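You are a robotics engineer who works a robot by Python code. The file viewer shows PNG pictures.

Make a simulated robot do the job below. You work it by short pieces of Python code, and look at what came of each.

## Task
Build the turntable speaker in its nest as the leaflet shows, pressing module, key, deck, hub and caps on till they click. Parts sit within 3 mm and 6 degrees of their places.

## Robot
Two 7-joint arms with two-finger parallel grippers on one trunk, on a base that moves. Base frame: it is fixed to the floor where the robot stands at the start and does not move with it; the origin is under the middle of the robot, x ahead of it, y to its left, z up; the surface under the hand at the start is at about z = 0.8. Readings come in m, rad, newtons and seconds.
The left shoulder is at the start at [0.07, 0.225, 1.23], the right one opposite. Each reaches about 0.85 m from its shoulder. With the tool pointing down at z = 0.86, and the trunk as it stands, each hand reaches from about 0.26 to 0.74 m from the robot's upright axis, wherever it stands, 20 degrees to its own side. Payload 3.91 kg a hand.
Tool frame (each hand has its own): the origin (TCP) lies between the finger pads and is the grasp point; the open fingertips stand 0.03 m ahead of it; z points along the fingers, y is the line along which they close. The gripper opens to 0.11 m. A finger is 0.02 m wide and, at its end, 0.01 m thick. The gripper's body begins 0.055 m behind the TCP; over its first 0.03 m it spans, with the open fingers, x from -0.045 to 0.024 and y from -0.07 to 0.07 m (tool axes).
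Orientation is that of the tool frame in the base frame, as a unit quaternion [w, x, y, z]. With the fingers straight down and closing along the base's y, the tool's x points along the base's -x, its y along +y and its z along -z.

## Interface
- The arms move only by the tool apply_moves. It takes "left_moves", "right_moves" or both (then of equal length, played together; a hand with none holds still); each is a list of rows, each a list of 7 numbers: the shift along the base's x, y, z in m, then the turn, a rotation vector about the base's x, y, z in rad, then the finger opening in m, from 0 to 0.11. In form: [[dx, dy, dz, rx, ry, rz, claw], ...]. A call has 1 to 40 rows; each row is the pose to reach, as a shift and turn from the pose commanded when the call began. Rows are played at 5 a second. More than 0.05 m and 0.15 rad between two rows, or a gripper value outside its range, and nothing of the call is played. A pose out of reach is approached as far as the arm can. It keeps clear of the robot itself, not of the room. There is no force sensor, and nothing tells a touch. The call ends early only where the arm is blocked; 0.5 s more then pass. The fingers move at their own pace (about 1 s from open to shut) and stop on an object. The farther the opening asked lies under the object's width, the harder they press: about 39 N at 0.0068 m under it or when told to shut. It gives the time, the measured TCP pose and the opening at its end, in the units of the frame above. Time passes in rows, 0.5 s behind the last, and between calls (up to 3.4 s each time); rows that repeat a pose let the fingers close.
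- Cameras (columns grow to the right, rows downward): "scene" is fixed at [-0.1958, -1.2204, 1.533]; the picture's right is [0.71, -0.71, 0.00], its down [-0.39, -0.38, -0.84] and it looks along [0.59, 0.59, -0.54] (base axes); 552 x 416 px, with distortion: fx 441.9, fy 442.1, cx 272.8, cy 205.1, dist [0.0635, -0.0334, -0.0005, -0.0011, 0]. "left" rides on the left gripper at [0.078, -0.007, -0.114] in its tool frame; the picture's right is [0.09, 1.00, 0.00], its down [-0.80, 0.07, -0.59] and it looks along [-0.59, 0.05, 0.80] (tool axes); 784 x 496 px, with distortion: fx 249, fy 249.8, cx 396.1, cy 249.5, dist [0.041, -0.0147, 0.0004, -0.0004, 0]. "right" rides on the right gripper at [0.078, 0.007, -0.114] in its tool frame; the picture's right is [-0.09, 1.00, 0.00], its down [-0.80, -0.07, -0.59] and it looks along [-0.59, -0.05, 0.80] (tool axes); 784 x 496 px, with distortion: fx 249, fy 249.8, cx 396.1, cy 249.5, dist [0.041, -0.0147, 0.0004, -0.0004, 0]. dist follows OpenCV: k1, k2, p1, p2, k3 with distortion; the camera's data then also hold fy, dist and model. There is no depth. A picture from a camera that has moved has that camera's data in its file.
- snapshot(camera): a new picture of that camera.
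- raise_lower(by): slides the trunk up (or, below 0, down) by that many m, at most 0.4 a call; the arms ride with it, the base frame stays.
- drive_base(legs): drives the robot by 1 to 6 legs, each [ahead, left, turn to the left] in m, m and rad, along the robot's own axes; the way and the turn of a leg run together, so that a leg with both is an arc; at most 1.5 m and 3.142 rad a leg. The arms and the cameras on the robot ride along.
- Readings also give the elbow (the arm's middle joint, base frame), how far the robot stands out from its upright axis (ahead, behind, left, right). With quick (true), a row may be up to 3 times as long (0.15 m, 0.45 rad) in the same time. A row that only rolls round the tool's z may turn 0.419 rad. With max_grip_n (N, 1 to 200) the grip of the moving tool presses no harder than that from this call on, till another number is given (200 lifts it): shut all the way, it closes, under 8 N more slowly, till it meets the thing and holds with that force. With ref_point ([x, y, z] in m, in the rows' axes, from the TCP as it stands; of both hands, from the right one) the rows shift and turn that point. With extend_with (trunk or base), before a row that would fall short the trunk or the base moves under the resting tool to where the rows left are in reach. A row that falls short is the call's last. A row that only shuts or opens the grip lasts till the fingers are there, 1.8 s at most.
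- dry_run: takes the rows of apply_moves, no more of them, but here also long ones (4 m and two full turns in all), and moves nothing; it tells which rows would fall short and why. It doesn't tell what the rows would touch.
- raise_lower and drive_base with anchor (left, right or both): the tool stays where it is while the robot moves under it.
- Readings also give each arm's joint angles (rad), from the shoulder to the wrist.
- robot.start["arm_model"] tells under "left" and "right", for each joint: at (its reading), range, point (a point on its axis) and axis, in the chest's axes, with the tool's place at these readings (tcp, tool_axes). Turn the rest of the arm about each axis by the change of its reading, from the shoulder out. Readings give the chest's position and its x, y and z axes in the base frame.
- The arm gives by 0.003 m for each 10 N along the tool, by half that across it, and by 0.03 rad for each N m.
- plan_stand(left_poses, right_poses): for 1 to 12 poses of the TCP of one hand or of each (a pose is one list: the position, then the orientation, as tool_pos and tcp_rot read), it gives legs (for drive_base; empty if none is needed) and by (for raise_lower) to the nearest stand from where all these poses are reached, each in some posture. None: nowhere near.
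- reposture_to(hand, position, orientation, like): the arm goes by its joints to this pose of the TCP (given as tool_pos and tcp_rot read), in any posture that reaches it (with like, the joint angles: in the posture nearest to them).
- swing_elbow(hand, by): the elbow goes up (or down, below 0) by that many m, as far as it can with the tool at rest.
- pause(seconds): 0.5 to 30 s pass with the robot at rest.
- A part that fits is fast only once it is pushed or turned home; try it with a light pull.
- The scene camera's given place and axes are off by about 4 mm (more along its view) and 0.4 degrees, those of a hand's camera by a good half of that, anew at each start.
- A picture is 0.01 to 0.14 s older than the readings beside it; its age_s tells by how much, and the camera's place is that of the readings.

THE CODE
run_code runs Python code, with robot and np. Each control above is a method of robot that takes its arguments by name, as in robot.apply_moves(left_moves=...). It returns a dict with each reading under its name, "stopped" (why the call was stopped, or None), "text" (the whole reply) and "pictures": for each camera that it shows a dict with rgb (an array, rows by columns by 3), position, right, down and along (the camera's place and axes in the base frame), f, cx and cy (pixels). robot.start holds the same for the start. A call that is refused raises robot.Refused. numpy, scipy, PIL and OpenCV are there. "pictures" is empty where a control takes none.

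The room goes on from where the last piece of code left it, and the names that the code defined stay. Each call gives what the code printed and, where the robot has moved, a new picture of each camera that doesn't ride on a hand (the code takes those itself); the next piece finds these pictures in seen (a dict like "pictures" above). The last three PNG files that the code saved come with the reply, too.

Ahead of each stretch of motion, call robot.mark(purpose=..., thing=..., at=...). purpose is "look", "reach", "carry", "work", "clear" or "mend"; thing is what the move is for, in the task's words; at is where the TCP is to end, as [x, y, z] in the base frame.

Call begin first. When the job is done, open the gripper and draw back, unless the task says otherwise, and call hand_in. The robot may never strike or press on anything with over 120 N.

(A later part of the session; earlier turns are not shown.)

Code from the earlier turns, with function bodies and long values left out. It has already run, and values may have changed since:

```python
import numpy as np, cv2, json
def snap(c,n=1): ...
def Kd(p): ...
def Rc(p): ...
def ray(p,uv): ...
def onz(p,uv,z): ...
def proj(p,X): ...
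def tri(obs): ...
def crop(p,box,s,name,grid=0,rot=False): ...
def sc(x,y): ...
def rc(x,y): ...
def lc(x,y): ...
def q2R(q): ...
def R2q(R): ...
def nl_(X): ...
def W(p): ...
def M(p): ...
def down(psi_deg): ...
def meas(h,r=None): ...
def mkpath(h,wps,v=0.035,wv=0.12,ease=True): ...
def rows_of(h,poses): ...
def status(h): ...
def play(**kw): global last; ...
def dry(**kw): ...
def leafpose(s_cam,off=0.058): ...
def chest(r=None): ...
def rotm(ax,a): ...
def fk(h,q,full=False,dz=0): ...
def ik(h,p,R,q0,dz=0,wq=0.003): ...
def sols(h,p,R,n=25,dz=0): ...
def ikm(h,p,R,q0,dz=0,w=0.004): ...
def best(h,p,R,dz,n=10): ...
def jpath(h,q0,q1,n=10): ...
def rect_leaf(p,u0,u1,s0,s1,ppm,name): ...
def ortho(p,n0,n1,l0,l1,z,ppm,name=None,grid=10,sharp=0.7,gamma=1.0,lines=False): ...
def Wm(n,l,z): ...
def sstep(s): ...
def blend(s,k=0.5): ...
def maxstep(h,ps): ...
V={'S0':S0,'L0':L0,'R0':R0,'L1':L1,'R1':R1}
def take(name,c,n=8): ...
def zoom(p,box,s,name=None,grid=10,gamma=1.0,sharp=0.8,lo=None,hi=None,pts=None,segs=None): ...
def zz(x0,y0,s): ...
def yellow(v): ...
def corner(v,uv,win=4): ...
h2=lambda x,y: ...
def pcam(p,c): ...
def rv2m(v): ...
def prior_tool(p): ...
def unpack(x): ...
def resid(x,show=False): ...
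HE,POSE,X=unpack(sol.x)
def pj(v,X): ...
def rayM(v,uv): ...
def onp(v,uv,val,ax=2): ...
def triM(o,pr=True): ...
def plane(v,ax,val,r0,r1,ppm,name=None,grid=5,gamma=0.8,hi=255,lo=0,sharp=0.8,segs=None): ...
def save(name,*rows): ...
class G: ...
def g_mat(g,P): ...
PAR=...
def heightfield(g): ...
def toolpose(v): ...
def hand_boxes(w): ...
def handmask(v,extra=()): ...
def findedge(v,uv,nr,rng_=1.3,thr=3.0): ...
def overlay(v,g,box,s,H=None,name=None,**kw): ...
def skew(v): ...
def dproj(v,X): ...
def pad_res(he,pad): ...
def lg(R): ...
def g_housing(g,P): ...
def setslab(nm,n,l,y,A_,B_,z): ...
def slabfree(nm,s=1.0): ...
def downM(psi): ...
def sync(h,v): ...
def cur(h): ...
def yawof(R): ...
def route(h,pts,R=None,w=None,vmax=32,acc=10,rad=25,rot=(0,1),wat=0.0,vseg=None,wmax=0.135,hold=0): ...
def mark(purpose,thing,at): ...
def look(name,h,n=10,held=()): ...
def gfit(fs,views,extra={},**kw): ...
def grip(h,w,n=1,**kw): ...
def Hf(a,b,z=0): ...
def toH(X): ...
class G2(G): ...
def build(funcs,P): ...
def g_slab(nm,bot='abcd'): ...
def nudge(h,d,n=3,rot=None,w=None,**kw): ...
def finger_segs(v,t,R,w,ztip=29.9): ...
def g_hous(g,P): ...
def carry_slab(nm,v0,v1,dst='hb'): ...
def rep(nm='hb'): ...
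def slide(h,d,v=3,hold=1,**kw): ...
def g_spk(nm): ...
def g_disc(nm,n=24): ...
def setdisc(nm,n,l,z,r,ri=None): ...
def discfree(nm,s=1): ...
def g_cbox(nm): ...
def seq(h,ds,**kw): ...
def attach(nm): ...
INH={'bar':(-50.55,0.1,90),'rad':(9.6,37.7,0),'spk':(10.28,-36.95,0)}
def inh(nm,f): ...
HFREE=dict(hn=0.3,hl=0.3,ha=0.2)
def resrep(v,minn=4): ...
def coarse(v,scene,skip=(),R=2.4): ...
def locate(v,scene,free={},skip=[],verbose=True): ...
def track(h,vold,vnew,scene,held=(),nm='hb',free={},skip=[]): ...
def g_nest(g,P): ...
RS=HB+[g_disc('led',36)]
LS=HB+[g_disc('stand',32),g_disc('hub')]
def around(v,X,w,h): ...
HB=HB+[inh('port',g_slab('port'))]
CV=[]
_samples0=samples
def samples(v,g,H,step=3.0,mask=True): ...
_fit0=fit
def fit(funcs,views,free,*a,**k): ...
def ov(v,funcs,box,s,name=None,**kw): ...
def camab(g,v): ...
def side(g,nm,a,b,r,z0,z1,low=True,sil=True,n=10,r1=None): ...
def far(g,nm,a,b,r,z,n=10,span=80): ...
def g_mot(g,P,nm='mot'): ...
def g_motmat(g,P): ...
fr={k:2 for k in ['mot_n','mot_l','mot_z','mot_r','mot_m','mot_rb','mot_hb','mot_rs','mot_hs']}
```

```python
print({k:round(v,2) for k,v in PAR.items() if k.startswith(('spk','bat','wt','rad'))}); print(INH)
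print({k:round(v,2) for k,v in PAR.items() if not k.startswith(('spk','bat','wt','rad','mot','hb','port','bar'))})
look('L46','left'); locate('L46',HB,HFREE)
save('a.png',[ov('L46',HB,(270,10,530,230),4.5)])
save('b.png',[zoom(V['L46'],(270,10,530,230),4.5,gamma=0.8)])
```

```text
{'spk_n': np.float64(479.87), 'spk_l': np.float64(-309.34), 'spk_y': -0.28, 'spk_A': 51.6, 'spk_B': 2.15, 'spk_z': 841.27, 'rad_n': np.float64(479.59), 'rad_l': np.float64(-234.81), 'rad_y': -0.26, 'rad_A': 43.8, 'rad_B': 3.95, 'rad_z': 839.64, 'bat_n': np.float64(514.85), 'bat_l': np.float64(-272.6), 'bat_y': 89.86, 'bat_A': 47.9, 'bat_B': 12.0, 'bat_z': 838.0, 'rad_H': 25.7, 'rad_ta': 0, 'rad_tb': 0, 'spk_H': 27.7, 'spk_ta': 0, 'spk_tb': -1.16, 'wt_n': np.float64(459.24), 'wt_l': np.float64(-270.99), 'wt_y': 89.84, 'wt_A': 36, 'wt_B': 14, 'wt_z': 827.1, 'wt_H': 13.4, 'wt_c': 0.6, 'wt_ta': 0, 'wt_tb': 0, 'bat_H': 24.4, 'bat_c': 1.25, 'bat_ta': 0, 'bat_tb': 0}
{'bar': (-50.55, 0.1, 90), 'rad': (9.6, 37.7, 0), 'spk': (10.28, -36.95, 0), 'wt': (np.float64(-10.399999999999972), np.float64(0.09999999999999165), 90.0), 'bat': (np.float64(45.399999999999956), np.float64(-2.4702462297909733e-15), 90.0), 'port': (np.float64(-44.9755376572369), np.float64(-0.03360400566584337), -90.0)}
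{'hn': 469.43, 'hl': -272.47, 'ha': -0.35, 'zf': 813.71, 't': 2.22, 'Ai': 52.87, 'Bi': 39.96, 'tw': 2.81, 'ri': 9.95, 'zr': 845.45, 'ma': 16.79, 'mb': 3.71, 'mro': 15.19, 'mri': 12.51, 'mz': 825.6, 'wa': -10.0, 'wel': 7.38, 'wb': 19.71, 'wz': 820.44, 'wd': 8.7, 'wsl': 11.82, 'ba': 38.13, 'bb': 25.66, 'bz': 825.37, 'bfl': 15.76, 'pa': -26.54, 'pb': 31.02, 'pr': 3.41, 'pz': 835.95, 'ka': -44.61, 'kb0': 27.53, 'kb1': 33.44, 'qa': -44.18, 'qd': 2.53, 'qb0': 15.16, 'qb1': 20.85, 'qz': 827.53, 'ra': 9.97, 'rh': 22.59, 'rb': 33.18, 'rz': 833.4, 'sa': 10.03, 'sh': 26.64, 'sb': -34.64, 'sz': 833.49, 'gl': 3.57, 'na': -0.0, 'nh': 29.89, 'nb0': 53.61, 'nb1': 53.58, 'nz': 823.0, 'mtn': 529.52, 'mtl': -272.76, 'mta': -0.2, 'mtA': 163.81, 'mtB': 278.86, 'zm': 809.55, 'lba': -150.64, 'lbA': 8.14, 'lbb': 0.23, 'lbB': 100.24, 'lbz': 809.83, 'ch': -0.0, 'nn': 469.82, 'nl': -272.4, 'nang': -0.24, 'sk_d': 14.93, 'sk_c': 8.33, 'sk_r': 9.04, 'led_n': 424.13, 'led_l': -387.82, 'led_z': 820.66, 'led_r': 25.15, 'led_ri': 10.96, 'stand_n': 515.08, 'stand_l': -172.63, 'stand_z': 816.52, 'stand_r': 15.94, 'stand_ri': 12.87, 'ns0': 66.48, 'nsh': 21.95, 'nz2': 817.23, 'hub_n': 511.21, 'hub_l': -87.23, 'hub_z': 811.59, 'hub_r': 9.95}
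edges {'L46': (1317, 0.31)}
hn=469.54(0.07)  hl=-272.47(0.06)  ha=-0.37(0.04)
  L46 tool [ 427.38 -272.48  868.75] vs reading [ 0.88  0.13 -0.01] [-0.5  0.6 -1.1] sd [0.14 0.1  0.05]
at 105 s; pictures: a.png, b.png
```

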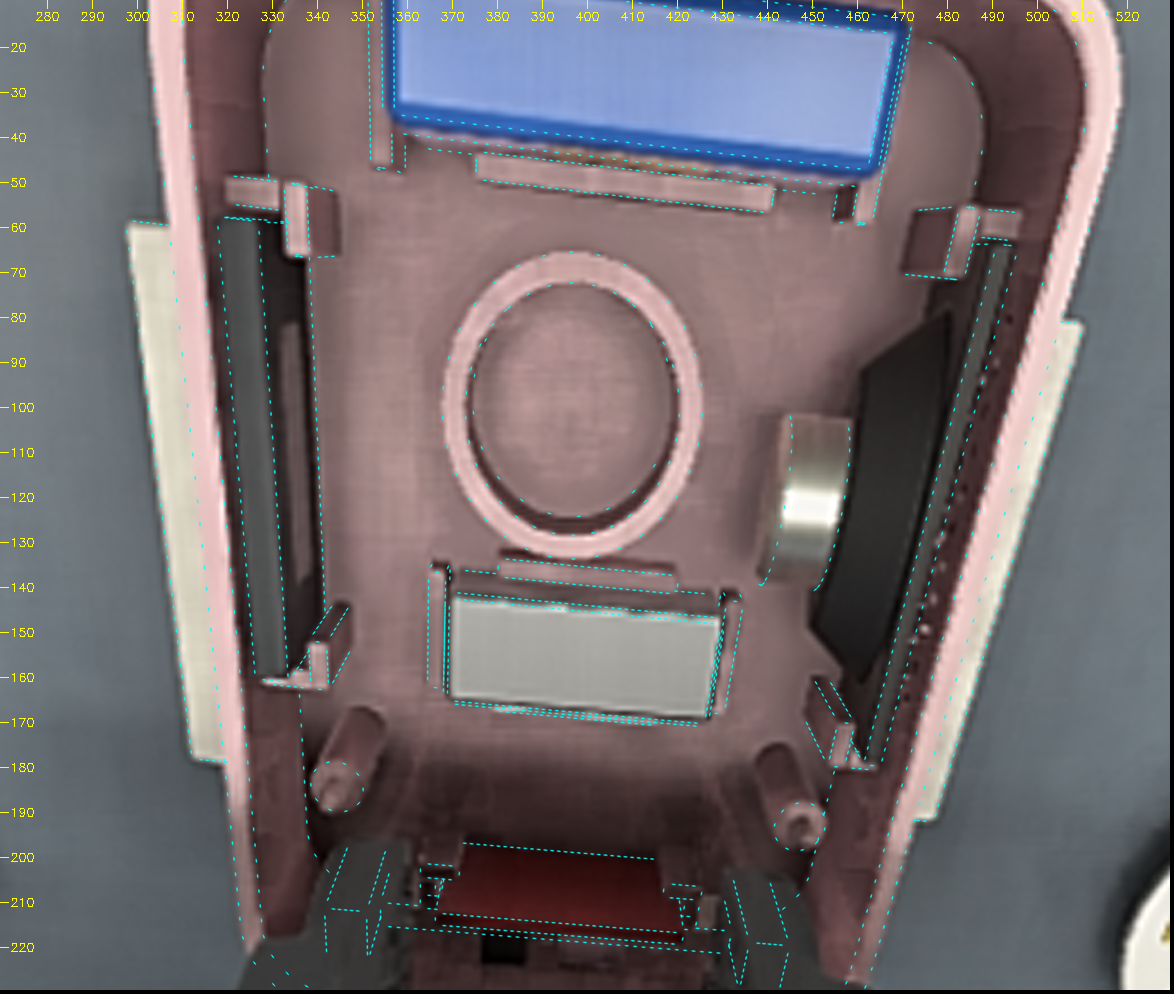

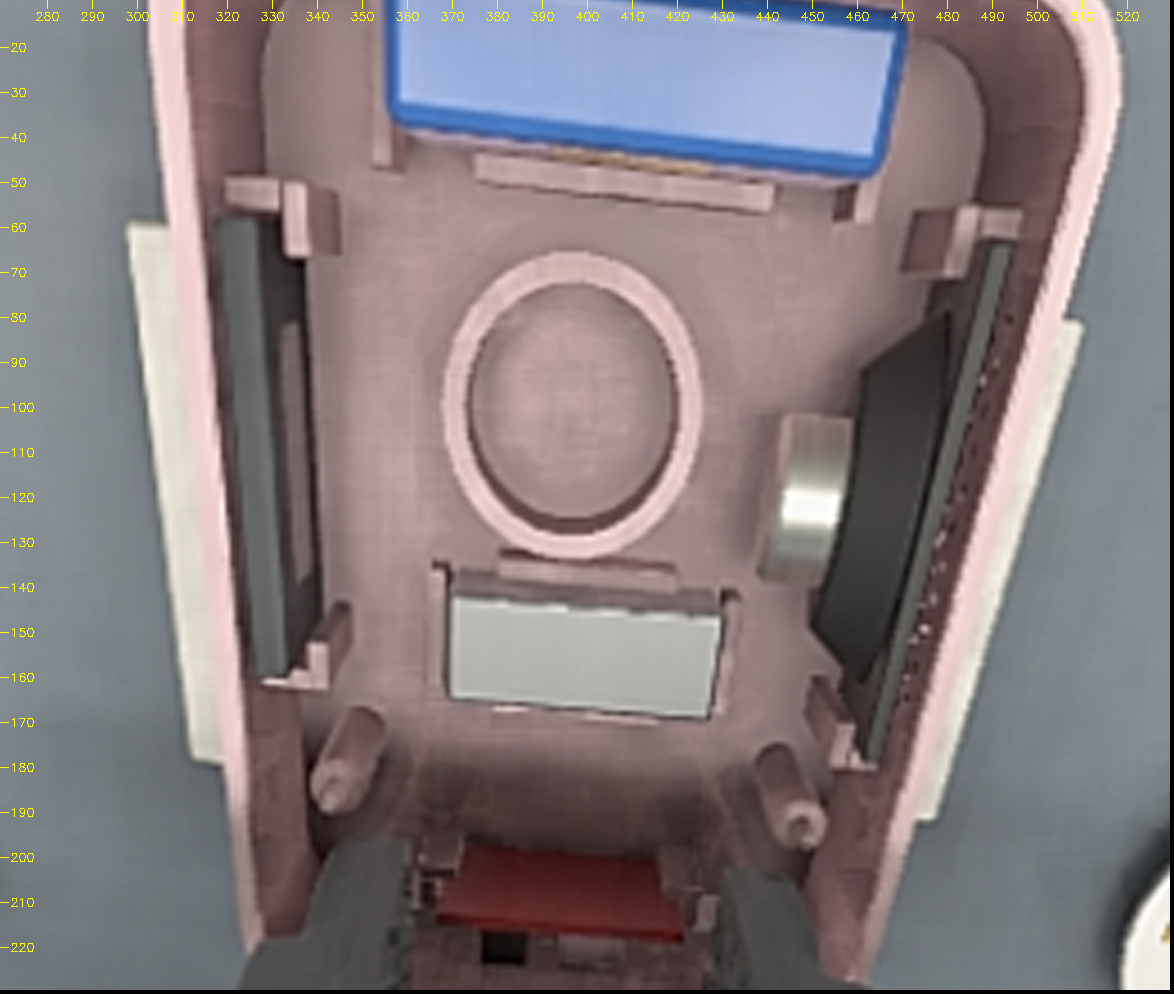

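```python
LS=HB+LS[-2:]; RS=HB+RS[-1:]
sync('left','L46')
tgt=[PAR['mot_n'],PAR['mot_l'],860.6]
p=route('left',[[427.4,-272.5,900],[tgt[0],tgt[1],902],tgt],210,rad=[14,18],rot=(0.1,0.85),vseg=[14,36,12],hold=1)
print(len(p),maxstep(p) if False else ''); dry(left=p)
```

```text
16 
every row is in reach
at 105 s; pictures: scene
```

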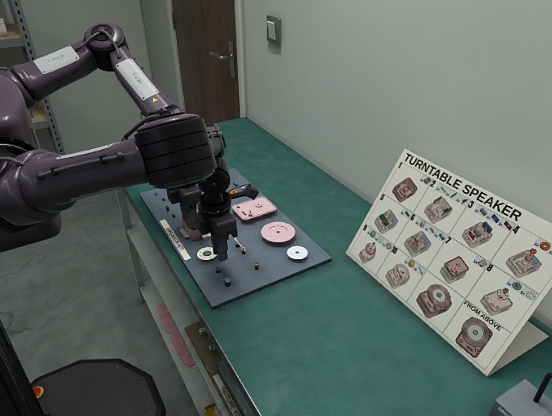

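```python
mark('reach','motor',tgt)
play(left=p)
look('L47','left')
save('a.png',[zoom(V['L47'],(0,0,784,330),1.6,grid=50)],[ov('L47',[g_motmat]+LS,(300,110,500,260),5)])
```

```text
left t=109.1 M pos [ 0.6121 -0.0411  0.862 ] err mm [-1.7  1.   1.4] rot err mrad [ 1.5 -3.7  3.3] w 0.0416 q [1.799, 0.391, -2.241, 1.087, -1.131, 0.447, -0.325] stopped: None
at 109 s; pictures: scene, a.png
```

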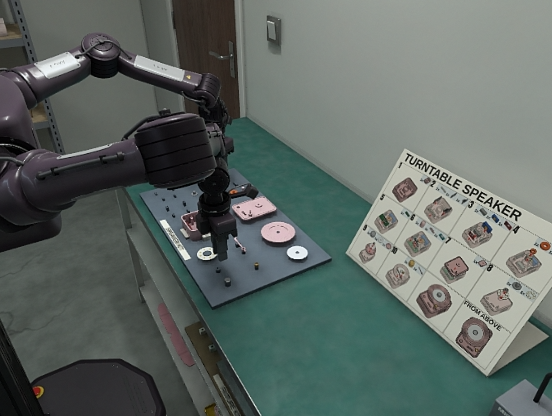

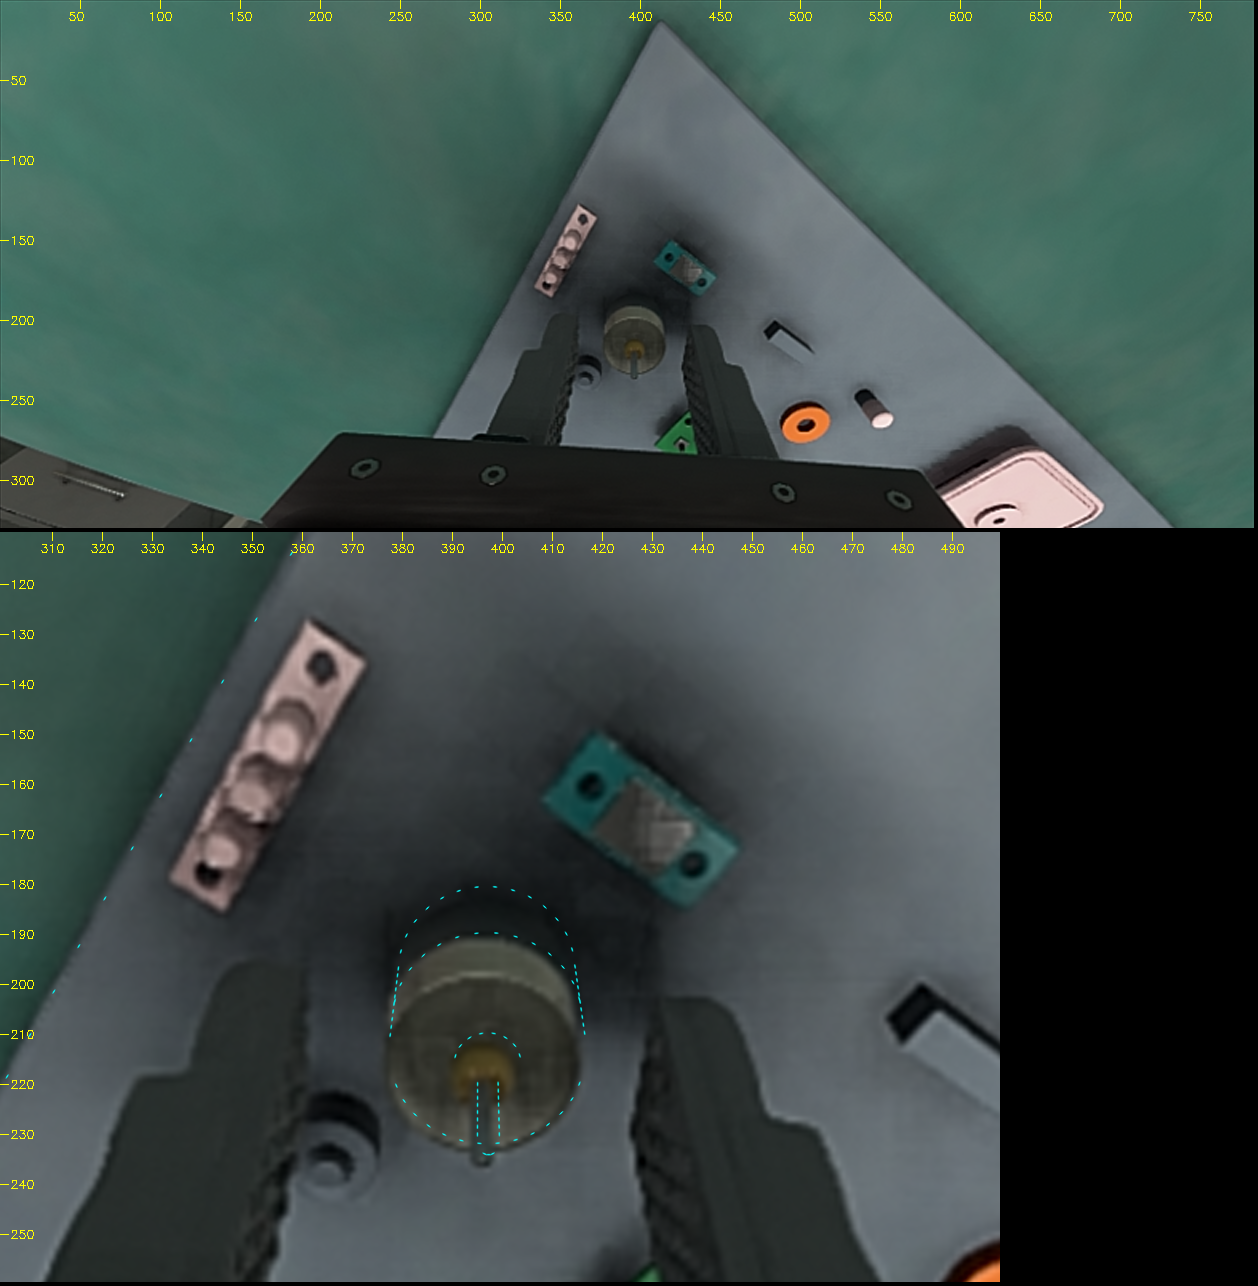

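```python
def intool(v,X):
    t,R=toolpose(v); return np.round(R.T@(np.array(X,float)-t),2)
CV[:]=['L47']
print(coarse('L47',[g_motmat]+LS,['mot_body_low']))
fit([g_motmat]+LS,['L47'],{},rngs=(1.3,1,0.9),skip=['mot_body_low'])
print(intool('L47',[PAR['mot_n'],PAR['mot_l'],PAR['mot_z']])); resrep('L47',2)
save('a.png',[ov('L47',[g_motmat]+LS,(300,110,500,260),5,gamma=0.7)])
```

```text
[ 0.6 -0.3 -1.8]
edges {'L47': (99, 0.25)}
  L47 tool [612.66 -41.72 860.52] vs reading [ 0.68 -0.34 -1.43] [ 0.2  0.3 -0.3] sd [0.2  0.17 0.18]
[ 0.8   0.86 24.75]
mat.a1:22/-0.04 mat.b1:22/-0.08 mot_body_sil@L47:9/-0.06 mot_bush_low@L47:7/-0.04 mot_mid_low@L47:14/-0.23 mot_shaft_sil@L47:8/-0.15 mot_tip_far@L47:3/-0.62 mot_top_far@L47:14/-0.12
at 109 s; pictures: a.png
```

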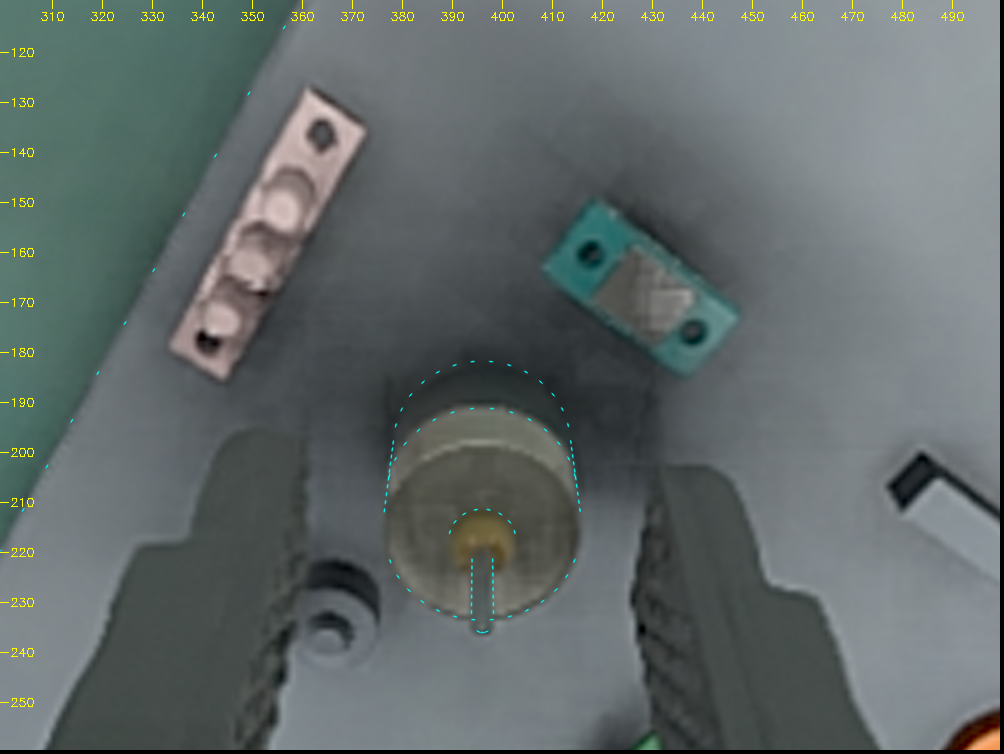

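```python
grip('left',19,max_grip_n=16)
look('L48','left')
PAR['mot_H']=PAR['mot_z']-PAR['zm']
fit([g_mot]+LS,['L48'],{'mot_n':1,'mot_l':1},rngs=(1.8,1.3,1,0.9),skip=['mot_body'])
print(intool('L48',[PAR['mot_n'],PAR['mot_l'],PAR['mot_z']])); resrep('L48',2)
save('a.png',[ov('L48',[g_mot]+LS,(340,160,460,260),8,gamma=0.7)])
```

```text
left t=110.5 M pos [ 0.6125 -0.042   0.8631] err mm [-1.3  0.1  2.5] rot err mrad [1.1 2.6 3.3] w 0.0232 q [1.798, 0.387, -2.241, 1.08, -1.136, 0.452, -0.328] stopped: None
edges {'L48': (85, 0.19)}
mot_n=613.43(0.26)  mot_l=-41.34(0.18)
  L48 tool [612.35 -41.93 861.43] vs reading [-0.88 -0.73 -1.85] [-0.2  0.5  0.1] sd [0.23 0.21 0.43]
[ 1.29  0.05 25.65]
mat.a1:23/-0.04 mat.b1:23/0.03 mot_bush_low@L48:8/0.01 mot_mid_low@L48:11/-0.26 mot_shaft_sil@L48:8/-0.04 mot_tip_far@L48:3/-0.64 mot_top_far@L48:9/-0.26
at 111 s; pictures: scene, a.png
```

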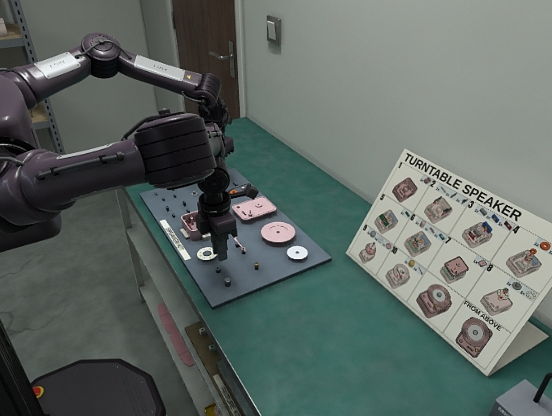

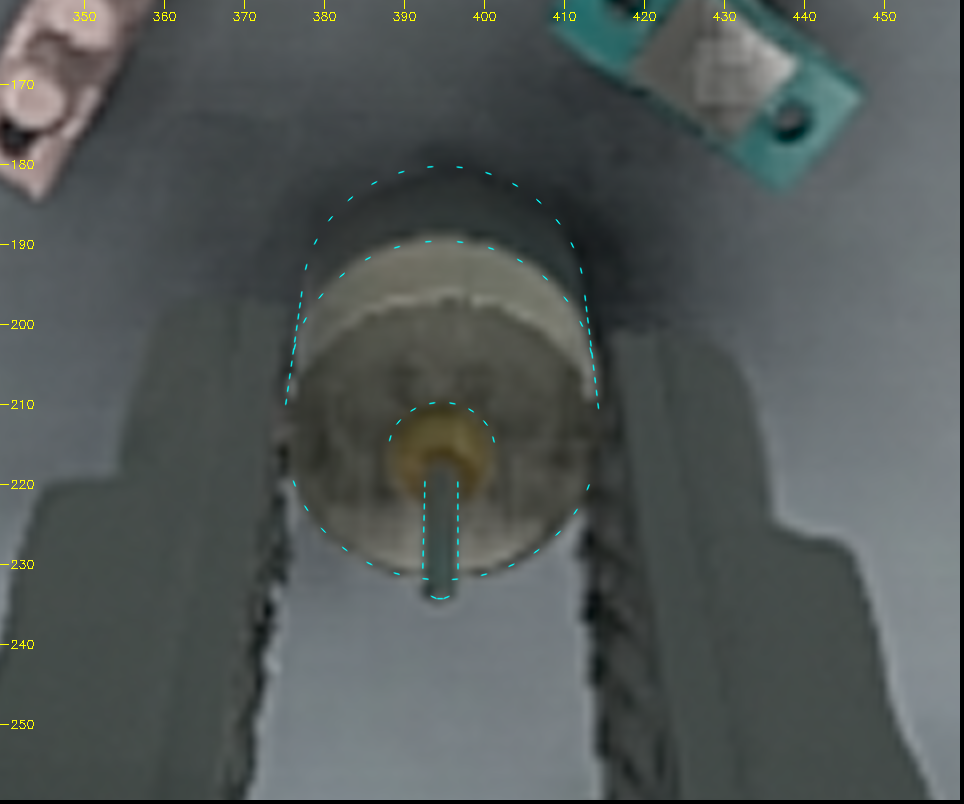

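```python
MOTT=intool('L48',[PAR['mot_n'],PAR['mot_l'],PAR['mot_z']])
def tool_for(X,off,yaw):
    R=downM(yaw) if np.isscalar(yaw) else yaw
    return np.array(X,float)-R@np.array(off,float)
sock=np.array(Hf(PAR['ma'],PAR['mb'],825.6)); print(sock)
tgt=tool_for([sock[0],sock[1],830.0+26.2],MOTT,210); print(tgt)
p0=cur('left')[0]
p=route('left',[[p0[0],p0[1],908],[tgt[0],tgt[1],910],tgt],210,rad=[20,12],vseg=[16,36,10],hold=2)
print(len(p)); dry(left=p)
mark('carry','motor',tool_for([sock[0],sock[1],839.9],MOTT,210))
play(left=p)
look('L49','left',held=[(-12,15,-13,13,5,53)]); locate('L49',HB,HFREE); V['L49']['held']=()
look('R49','right'); locate('R49',RS)
def carry_pt(nm,v0,v1,dst=None):
    dst=dst or nm
    t0,Ra=toolpose(v0); t1,Rb=toolpose(v1); D=Rb@Ra.T
    c=t1+D@(np.array([PAR[nm+'_n'],PAR[nm+'_l'],PAR[nm+'_z']])-t0); ta,tb=np.radians([PAR.get(nm+'_ta',0),PAR.get(nm+'_tb',0)])
    up=D@np.array([-ta,-tb,1.0])
    PAR.update({dst+'_n':c[0],dst+'_l':c[1],dst+'_z':c[2],dst+'_ta':np.degrees(-up[0]),dst+'_tb':np.degrees(-up[1])})
def repc(nm,H):
    g=G2(); z=PAR[nm+'_z']; g.frame(PAR[nm+'_n'],PAR[nm+'_l'],0,PAR.get(nm+'_ta',0),PAR.get(nm+'_tb',0),z)
    top=toH(g.T(0,0,z)); bot=toH(g.T(0,0,z-H)); print('top',np.round(top,2),'bottom',np.round(bot,2),'ta %.2f tb %.2f'%(PAR.get(nm+'_ta',0),PAR.get(nm+'_tb',0))); return np.array(top),np.array(bot)
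carry_pt('mot','L48','L49'); repc('mot',26.2)
save('a.png',[ov('L49',[g_mot]+HB,(320,130,480,260),6,gamma=0.7)])
save('b.png',[ov('R49',[g_mot],around('R49',[486,-269,850],160,130),6,gamma=0.7)])
```

```text
[ 486.35003698 -268.86115617  825.6       ]
[ 485.20786421 -269.4628549   881.85      ]
16
every row is in reach
left t=114.4 M pos [ 0.4842 -0.2688  0.883 ] err mm [-1.   0.6  1.1] rot err mrad [2.9 3.4 3.3] w 0.0231 q [1.852, 0.14, -2.018, 1.52, -1.176, 0.297, 0.326] stopped: None
edges {'L49': (592, 0.31)}
hn=469.54(0.08)  hl=-272.41(0.07)  ha=-0.34(0.06)
  L49 tool [ 484.75 -268.73  882.12] vs reading [ 0.36  0.22 -0.  ] [-0.1 -0.3 -0.1] sd [0.16 0.15 0.13]
edges {'R49': (1012, 0.33)}
  R49 tool [ 431.54 -457.97  890.28] vs reading [0.73 0.26 0.06] [-0.6  0.8 -0. ] sd [0.15 0.1  0.09]
top [ 16.26   4.38 856.47] bottom [ 16.26   4.41 830.27] ta -0.01 tb 0.05
at 114 s; pictures: scene, a.png, b.png
```

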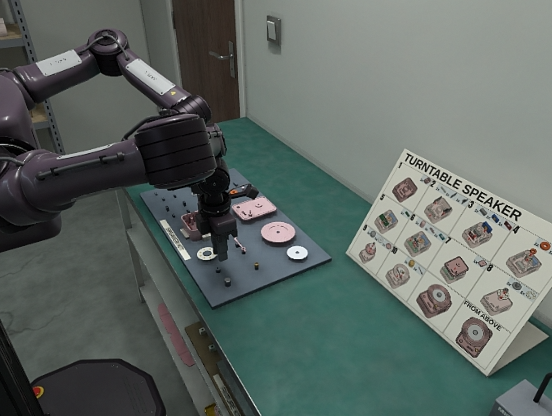

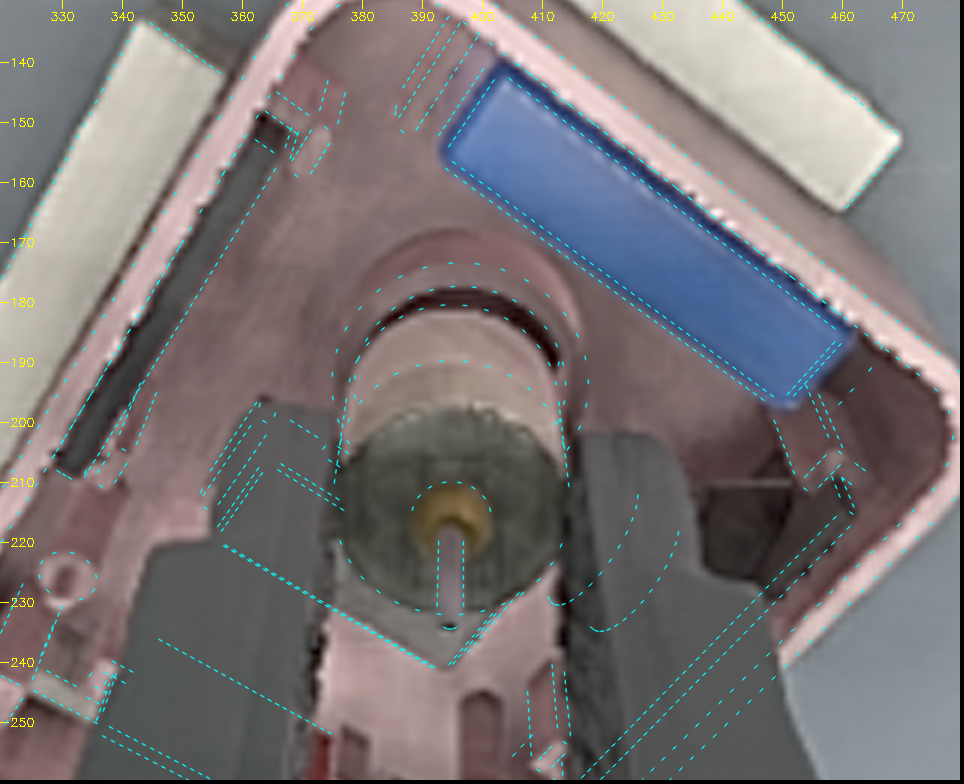

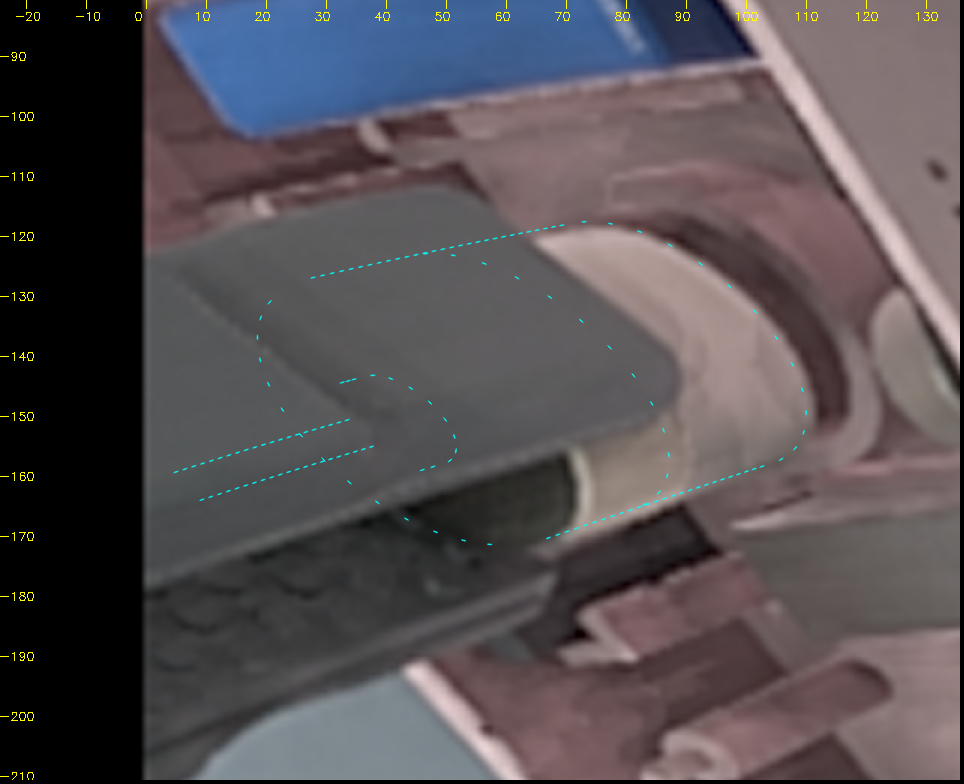

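```python
PAR['mot_H']=25.5
fit([g_mot],['L49','R49'],{'mot_n':0.6,'mot_l':0.6,'mot_z':0.5,'mot_ta':1,'mot_tb':1,'mot_r':0.3,'mot_H':0.3},pose_free=[],rngs=(1.6,1.2,1,0.9),skip=[('L49','mot_body_sil'),('R49','mot_bush'),('R49','mot_shaft'),('R49','mot_top')],occl=False)
resrep('L49',2);resrep('R49',2); repc('mot',26.2); print(PAR['ma'],PAR['mb'])
save('a.png',[ov('L49',[g_mot],(360,165,430,245),8,gamma=0.7),ov('R49',[g_mot],(55,105,130,185),8,gamma=0.7)])
```

```text
edges {'L49': (47, 0.17), 'R49': (26, 0.88)}
mot_n=485.79(0.08)  mot_l=-268.13(0.08)  mot_z=856.81(0.17)  mot_ta=-0.19(0.25)  mot_tb=0.19(0.25)  mot_r=12.13(0.05)  mot_H=25.42(0.20)
mot_body_low@L49:14/-0.08 mot_bush_low@L49:5/0.06 mot_mid_low@L49:8/0.01 mot_shaft_sil@L49:8/0.06 mot_tip_far@L49:3/0.07 mot_top_far@L49:9/-0.05
mot_body_low@R49:11/0.26 mot_body_sil@R49:13/0.28 mot_mid_low@R49:2/-0.12
top [ 16.22   4.37 856.81] bottom [ 16.13   4.45 830.61] ta -0.19 tb 0.19
16.788777539050365 3.711968320617398
at 114 s; pictures: a.png
```

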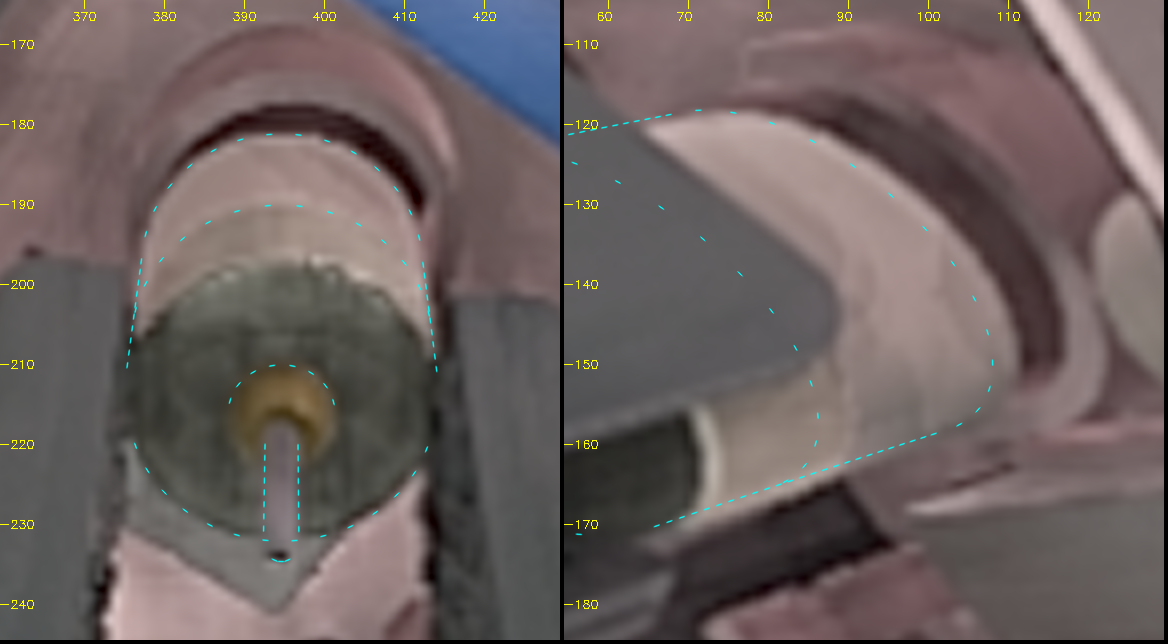

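```python
carry_pt('mot','L48','L49'); PAR['mot_H']=25.5; PAR['mot_r']=12.2
PAR['mot_z']-=0.8; PAR['mot_n']-=0.35; PAR['mot_l']-=0.25
def g_mot2(g,P):
    g_mot(g,P); z=P['mot_z']
fit([g_mot],['L49','R49'],{'mot_n':1,'mot_l':1,'mot_z':1.5,'mot_ta':1,'mot_tb':1,'mot_r':0.3,'mot_H':0.3,'mot_m':0.3},pose_free=[],rngs=(2.2,1.5,1,0.9),skip=[('L49','mot_body_sil'),('R49','mot_bush'),('R49','mot_shaft'),('R49','mot_top')],occl=False,thr=2)
resrep('L49',2);resrep('R49',2); repc('mot',26.2); print(intool('L49',[PAR['mot_n'],PAR['mot_l'],PAR['mot_z']]))
save('a.png',[ov('L49',[g_mot],(360,165,430,245),8,gamma=0.7),ov('R49',[g_mot],(55,105,130,185),8,gamma=0.7)],[ov('R49',HB,(40,70,190,200),7,gamma=0.7)])
```

```text
edges {}
mot_n=357.75(1.00)  mot_l=-495.13(1.00)  mot_z=876.54(1.50)  mot_ta=-0.21(1.00)  mot_tb=0.23(1.00)  mot_r=12.20(0.30)  mot_H=25.50(0.30)  mot_m=10.74(0.30)
mot_body_low@L49:14/-0.08 mot_bush_low@L49:5/0.06 mot_mid_low@L49:8/0.01 mot_shaft_sil@L49:8/0.06 mot_tip_far@L49:3/0.07 mot_top_far@L49:9/-0.05
mot_body_low@R49:11/0.26 mot_body_sil@R49:13/0.28 mot_mid_low@R49:2/-0.12
top [-110.48 -223.38  876.54] bottom [-110.58 -223.27  850.34] ta -0.21 tb 0.23
[-223.45  132.11    5.81]
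at 114 s; pictures: a.png
```

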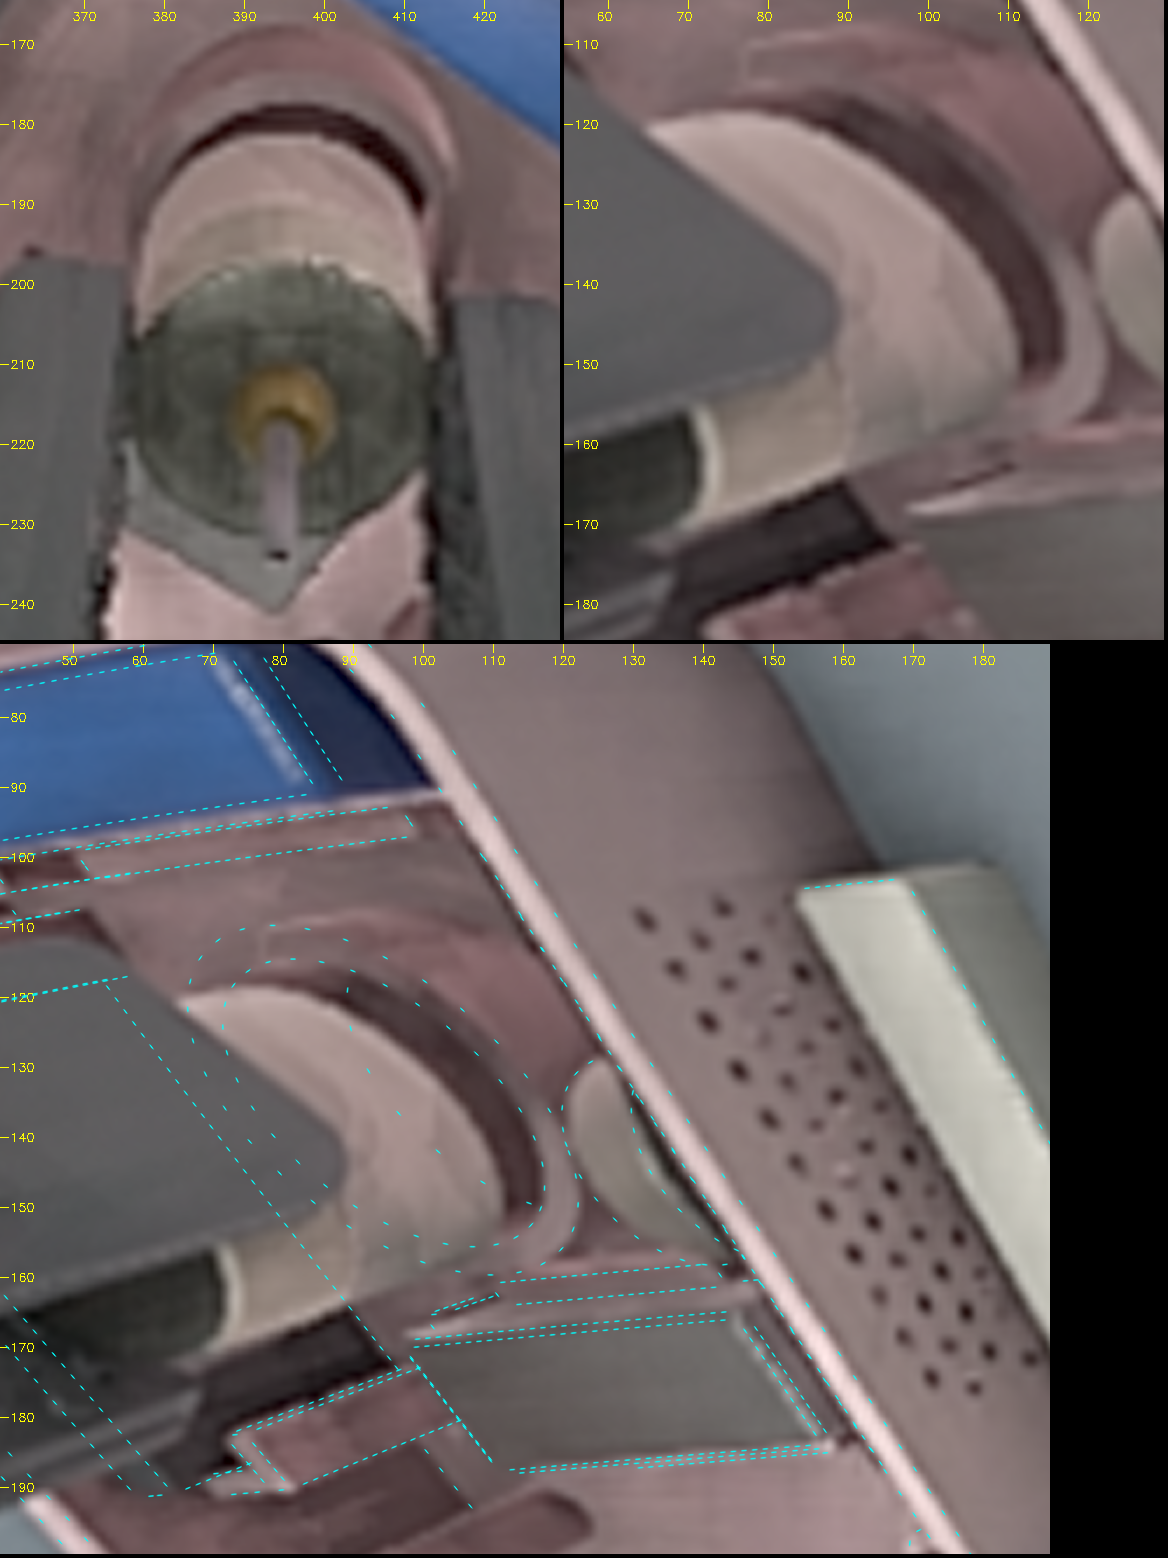

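```python
def fromtool(nm,v,off,up=(0,0,-1)):
    t,R=toolpose(v); c=t+R@np.array(off,float); u=R@np.array(up,float)
    PAR.update({nm+'_n':c[0],nm+'_l':c[1],nm+'_z':c[2],nm+'_ta':np.degrees(-u[0]),nm+'_tb':np.degrees(-u[1])})
def xyz(nm): return np.array([PAR[nm+'_n'],PAR[nm+'_l'],PAR[nm+'_z']])
fromtool('mot','L49',MOTT+[-0.4,0,0.8]); PAR['mot_H']=25.5; PAR['mot_r']=12.2
fit([g_mot],['L49','R49'],{'mot_n':1,'mot_l':1,'mot_z':1.5,'mot_ta':1,'mot_tb':1,'mot_r':0.3,'mot_H':0.3,'mot_m':0.3},pose_free=[],rngs=(2.2,1.5,1,0.9),skip=[('L49','mot_body_sil'),('R49','mot_bush'),('R49','mot_shaft'),('R49','mot_top')],occl=False,thr=2)
resrep('L49',2);resrep('R49',2); repc('mot',26.2); print(intool('L49',xyz('mot')))
save('a.png',[ov('L49',[g_mot],(360,165,430,245),8,gamma=0.7),ov('R49',[g_mot],(55,105,130,185),8,gamma=0.7)])
```

```text
edges {'L49': (48, 0.2), 'R49': (33, 0.26)}
mot_n=485.09(0.07)  mot_l=-268.62(0.07)  mot_z=855.31(0.15)  mot_ta=0.30(0.24)  mot_tb=0.33(0.25)  mot_r=12.27(0.05)  mot_H=25.37(0.18)  mot_m=10.84(0.20)
mot_body_low@L49:14/-0.02 mot_bush_low@L49:6/-0.14 mot_mid_low@L49:9/0.07 mot_shaft_sil@L49:7/-0.00 mot_tip_far@L49:3/0.11 mot_top_far@L49:9/-0.09
mot_body_low@R49:13/0.09 mot_body_sil@R49:15/-0.03 mot_mid_low@R49:5/-0.19
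top [ 15.53   3.88 855.31] bottom [ 15.67   4.03 829.11] ta 0.30 tb 0.33
[ 0.41  0.12 26.81]
at 114 s; pictures: a.png
```

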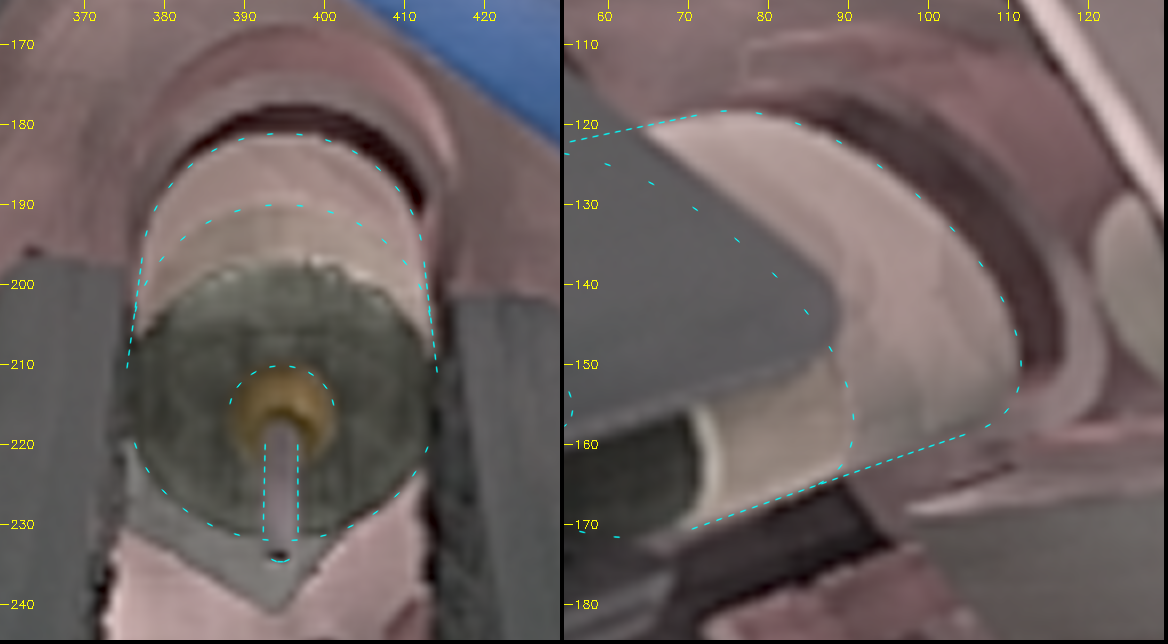

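```python
MOTT=intool('L49',xyz('mot')); MUP=toolpose('L49')[1].T@np.array([-np.radians(PAR['mot_ta']),-np.radians(PAR['mot_tb']),1])
nudge('left',[0.8,-0.2,-1.5],4)
def mot_look(k):
    L,R='L%d'%k,'R%d'%k
    look(L,'left',held=[(-12,14,-13,13,5,54)]); locate(L,HB,HFREE); V[L]['held']=()
    look(R,'right'); locate(R,RS,verbose=False)
    fromtool('mot',L,MOTT,MUP); repc('mot',26.2)
    fit([g_mot],[L,R],{'mot_n':0.4,'mot_l':0.4,'mot_z':0.5,'mot_ta':0.5,'mot_tb':0.5},pose_free=[],rngs=(1.5,1,0.9),skip=[(L,'mot_body_sil'),(R,'mot_bush'),(R,'mot_shaft'),(R,'mot_top')],occl=HB,thr=2)
    repc('mot',26.2)
    save('a.png',[ov(L,[g_mot],(360,165,430,245),8,gamma=0.7),ov(R,[g_mot],(55,105,130,185),8,gamma=0.7)])
mot_look(50)
```

```text
left t=115.3 M pos [ 0.4852 -0.269   0.8811] err mm [-0.8  0.7  0.7] rot err mrad [2.9 3.4 3.3] w 0.0231 q [1.85, 0.136, -2.019, 1.513, -1.175, 0.297, 0.323] stopped: None
edges {'L50': (566, 0.31)}
hn=469.52(0.08)  hl=-272.41(0.07)  ha=-0.33(0.06)
  L50 tool [ 486.31 -268.73  881.2 ] vs reading [ 0.73  0.26 -0.18] [-0.3 -0.6 -0.7] sd [0.16 0.15 0.14]
top [ 17.1    3.88 854.39] bottom [ 17.22   4.03 828.19] ta 0.28 tb 0.31
edges {'L50': (48, 0.18), 'R50': (32, 0.32)}
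mot_n=486.63(0.06)  mot_l=-268.65(0.06)  mot_z=854.39(0.08)  mot_ta=0.23(0.19)  mot_tb=0.36(0.22)
top [ 17.08   3.86 854.39] bottom [ 17.19   4.02 828.19] ta 0.23 tb 0.36
at 115 s; pictures: scene, a.png
```

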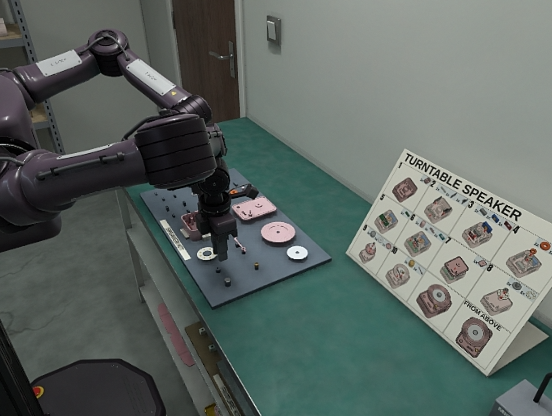

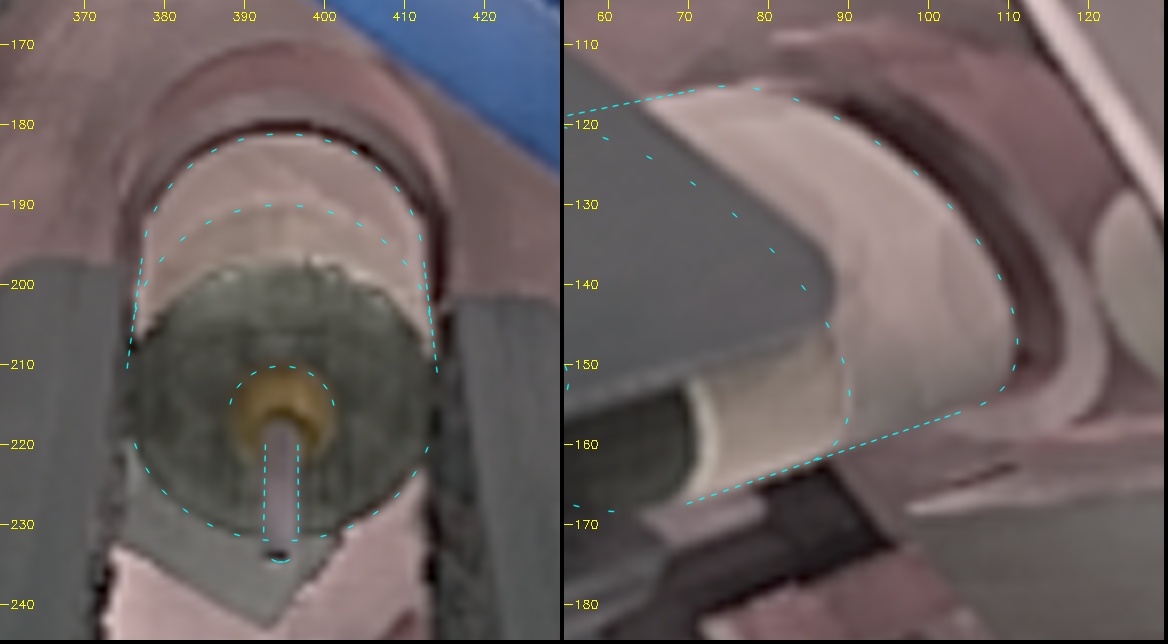

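```python
seq('left',[(-0.3,-0.35,-0.8),(-0.3,-0.35,-2),(-0.3,-0.35,-3.5),(-0.3,-0.35,-5),(-0.3,-0.35,-6)])
mot_look(51)
```

```text
left t=116.8 M pos [ 0.485  -0.2695  0.8751] err mm [-0.7  0.6  0.7] rot err mrad [2.9 3.4 3.3] w 0.0231 q [1.836, 0.134, -2.025, 1.51, -1.168, 0.286, 0.323] stopped: None
edges {'L51': (563, 0.31)}
hn=469.52(0.07)  hl=-272.39(0.07)  ha=-0.38(0.06)
  L51 tool [ 486.13 -268.89  874.81] vs reading [0.46 0.02 0.41] [-0.5  0.2 -0.5] sd [0.16 0.14 0.13]
top [ 16.93   3.71 848.  ] bottom [ 17.06   3.86 821.8 ] ta 0.29 tb 0.31
edges {'L51': (35, 0.13), 'R51': (16, 0.37)}
mot_n=486.43(0.06)  mot_l=-268.78(0.07)  mot_z=847.94(0.13)  mot_ta=0.08(0.26)  mot_tb=0.16(0.29)
top [ 16.89   3.72 847.94] bottom [ 16.92   3.79 821.74] ta 0.08 tb 0.16
at 117 s; pictures: scene, a.png
```

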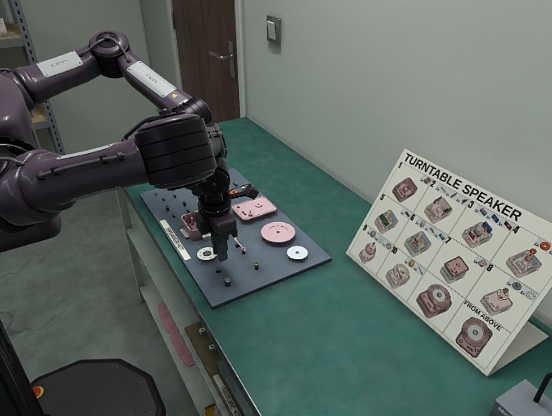

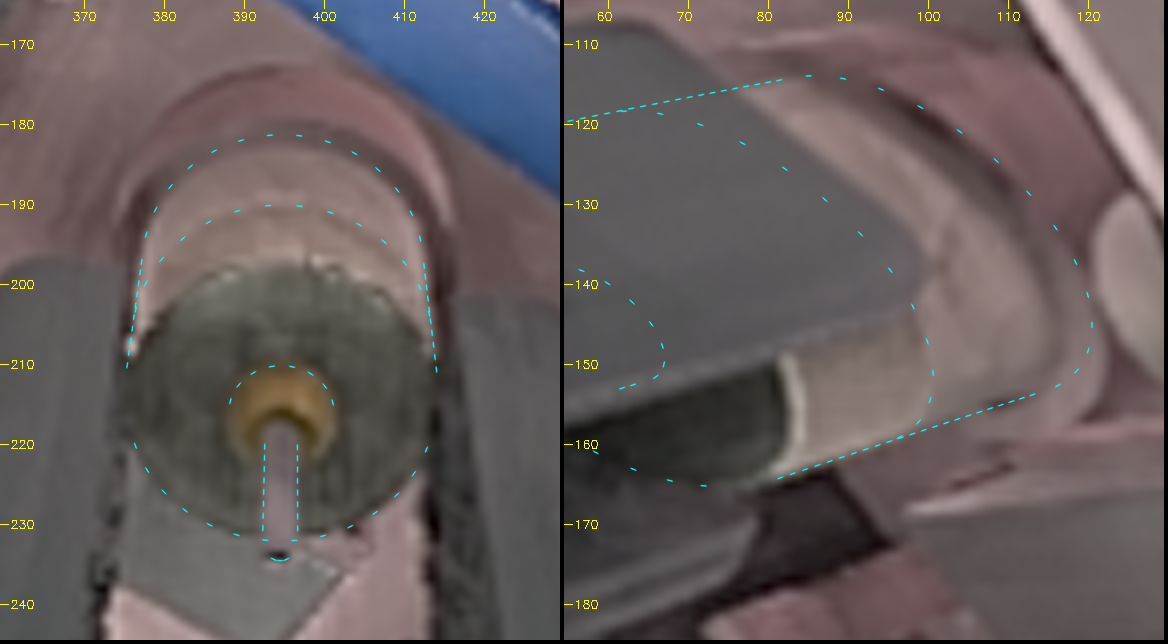

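```python
slide('left',[0,0,-8.3],v=3,hold=1)
mot_look(52)
```

```text
left t=117.7 M pos [ 0.4858 -0.2687  0.8665] err mm [0.1 1.3 0.4] rot err mrad [1.1 2.6 3.3] w 0.0231 q [1.82, 0.133, -2.032, 1.506, -1.157, 0.272, 0.323] stopped: None
edges {'L52': (537, 0.34)}
hn=469.49(0.07)  hl=-272.37(0.07)  ha=-0.37(0.06)
  L52 tool [ 485.21 -268.95  866.57] vs reading [-0.39 -0.47  0.26] [-0.   0.6 -0.9] sd [0.15 0.14 0.13]
top [ 16.06   3.61 839.76] bottom [ 16.21   3.74 813.56] ta 0.33 tb 0.28
edges {'L52': (34, 0.18), 'R52': (9, 0.23)}
mot_n=485.64(0.07)  mot_l=-268.80(0.08)  mot_z=839.98(0.13)  mot_ta=0.29(0.33)  mot_tb=0.16(0.34)
top [ 16.13   3.67 839.98] bottom [ 16.26   3.74 813.78] ta 0.29 tb 0.16
at 118 s; pictures: scene, a.png
```

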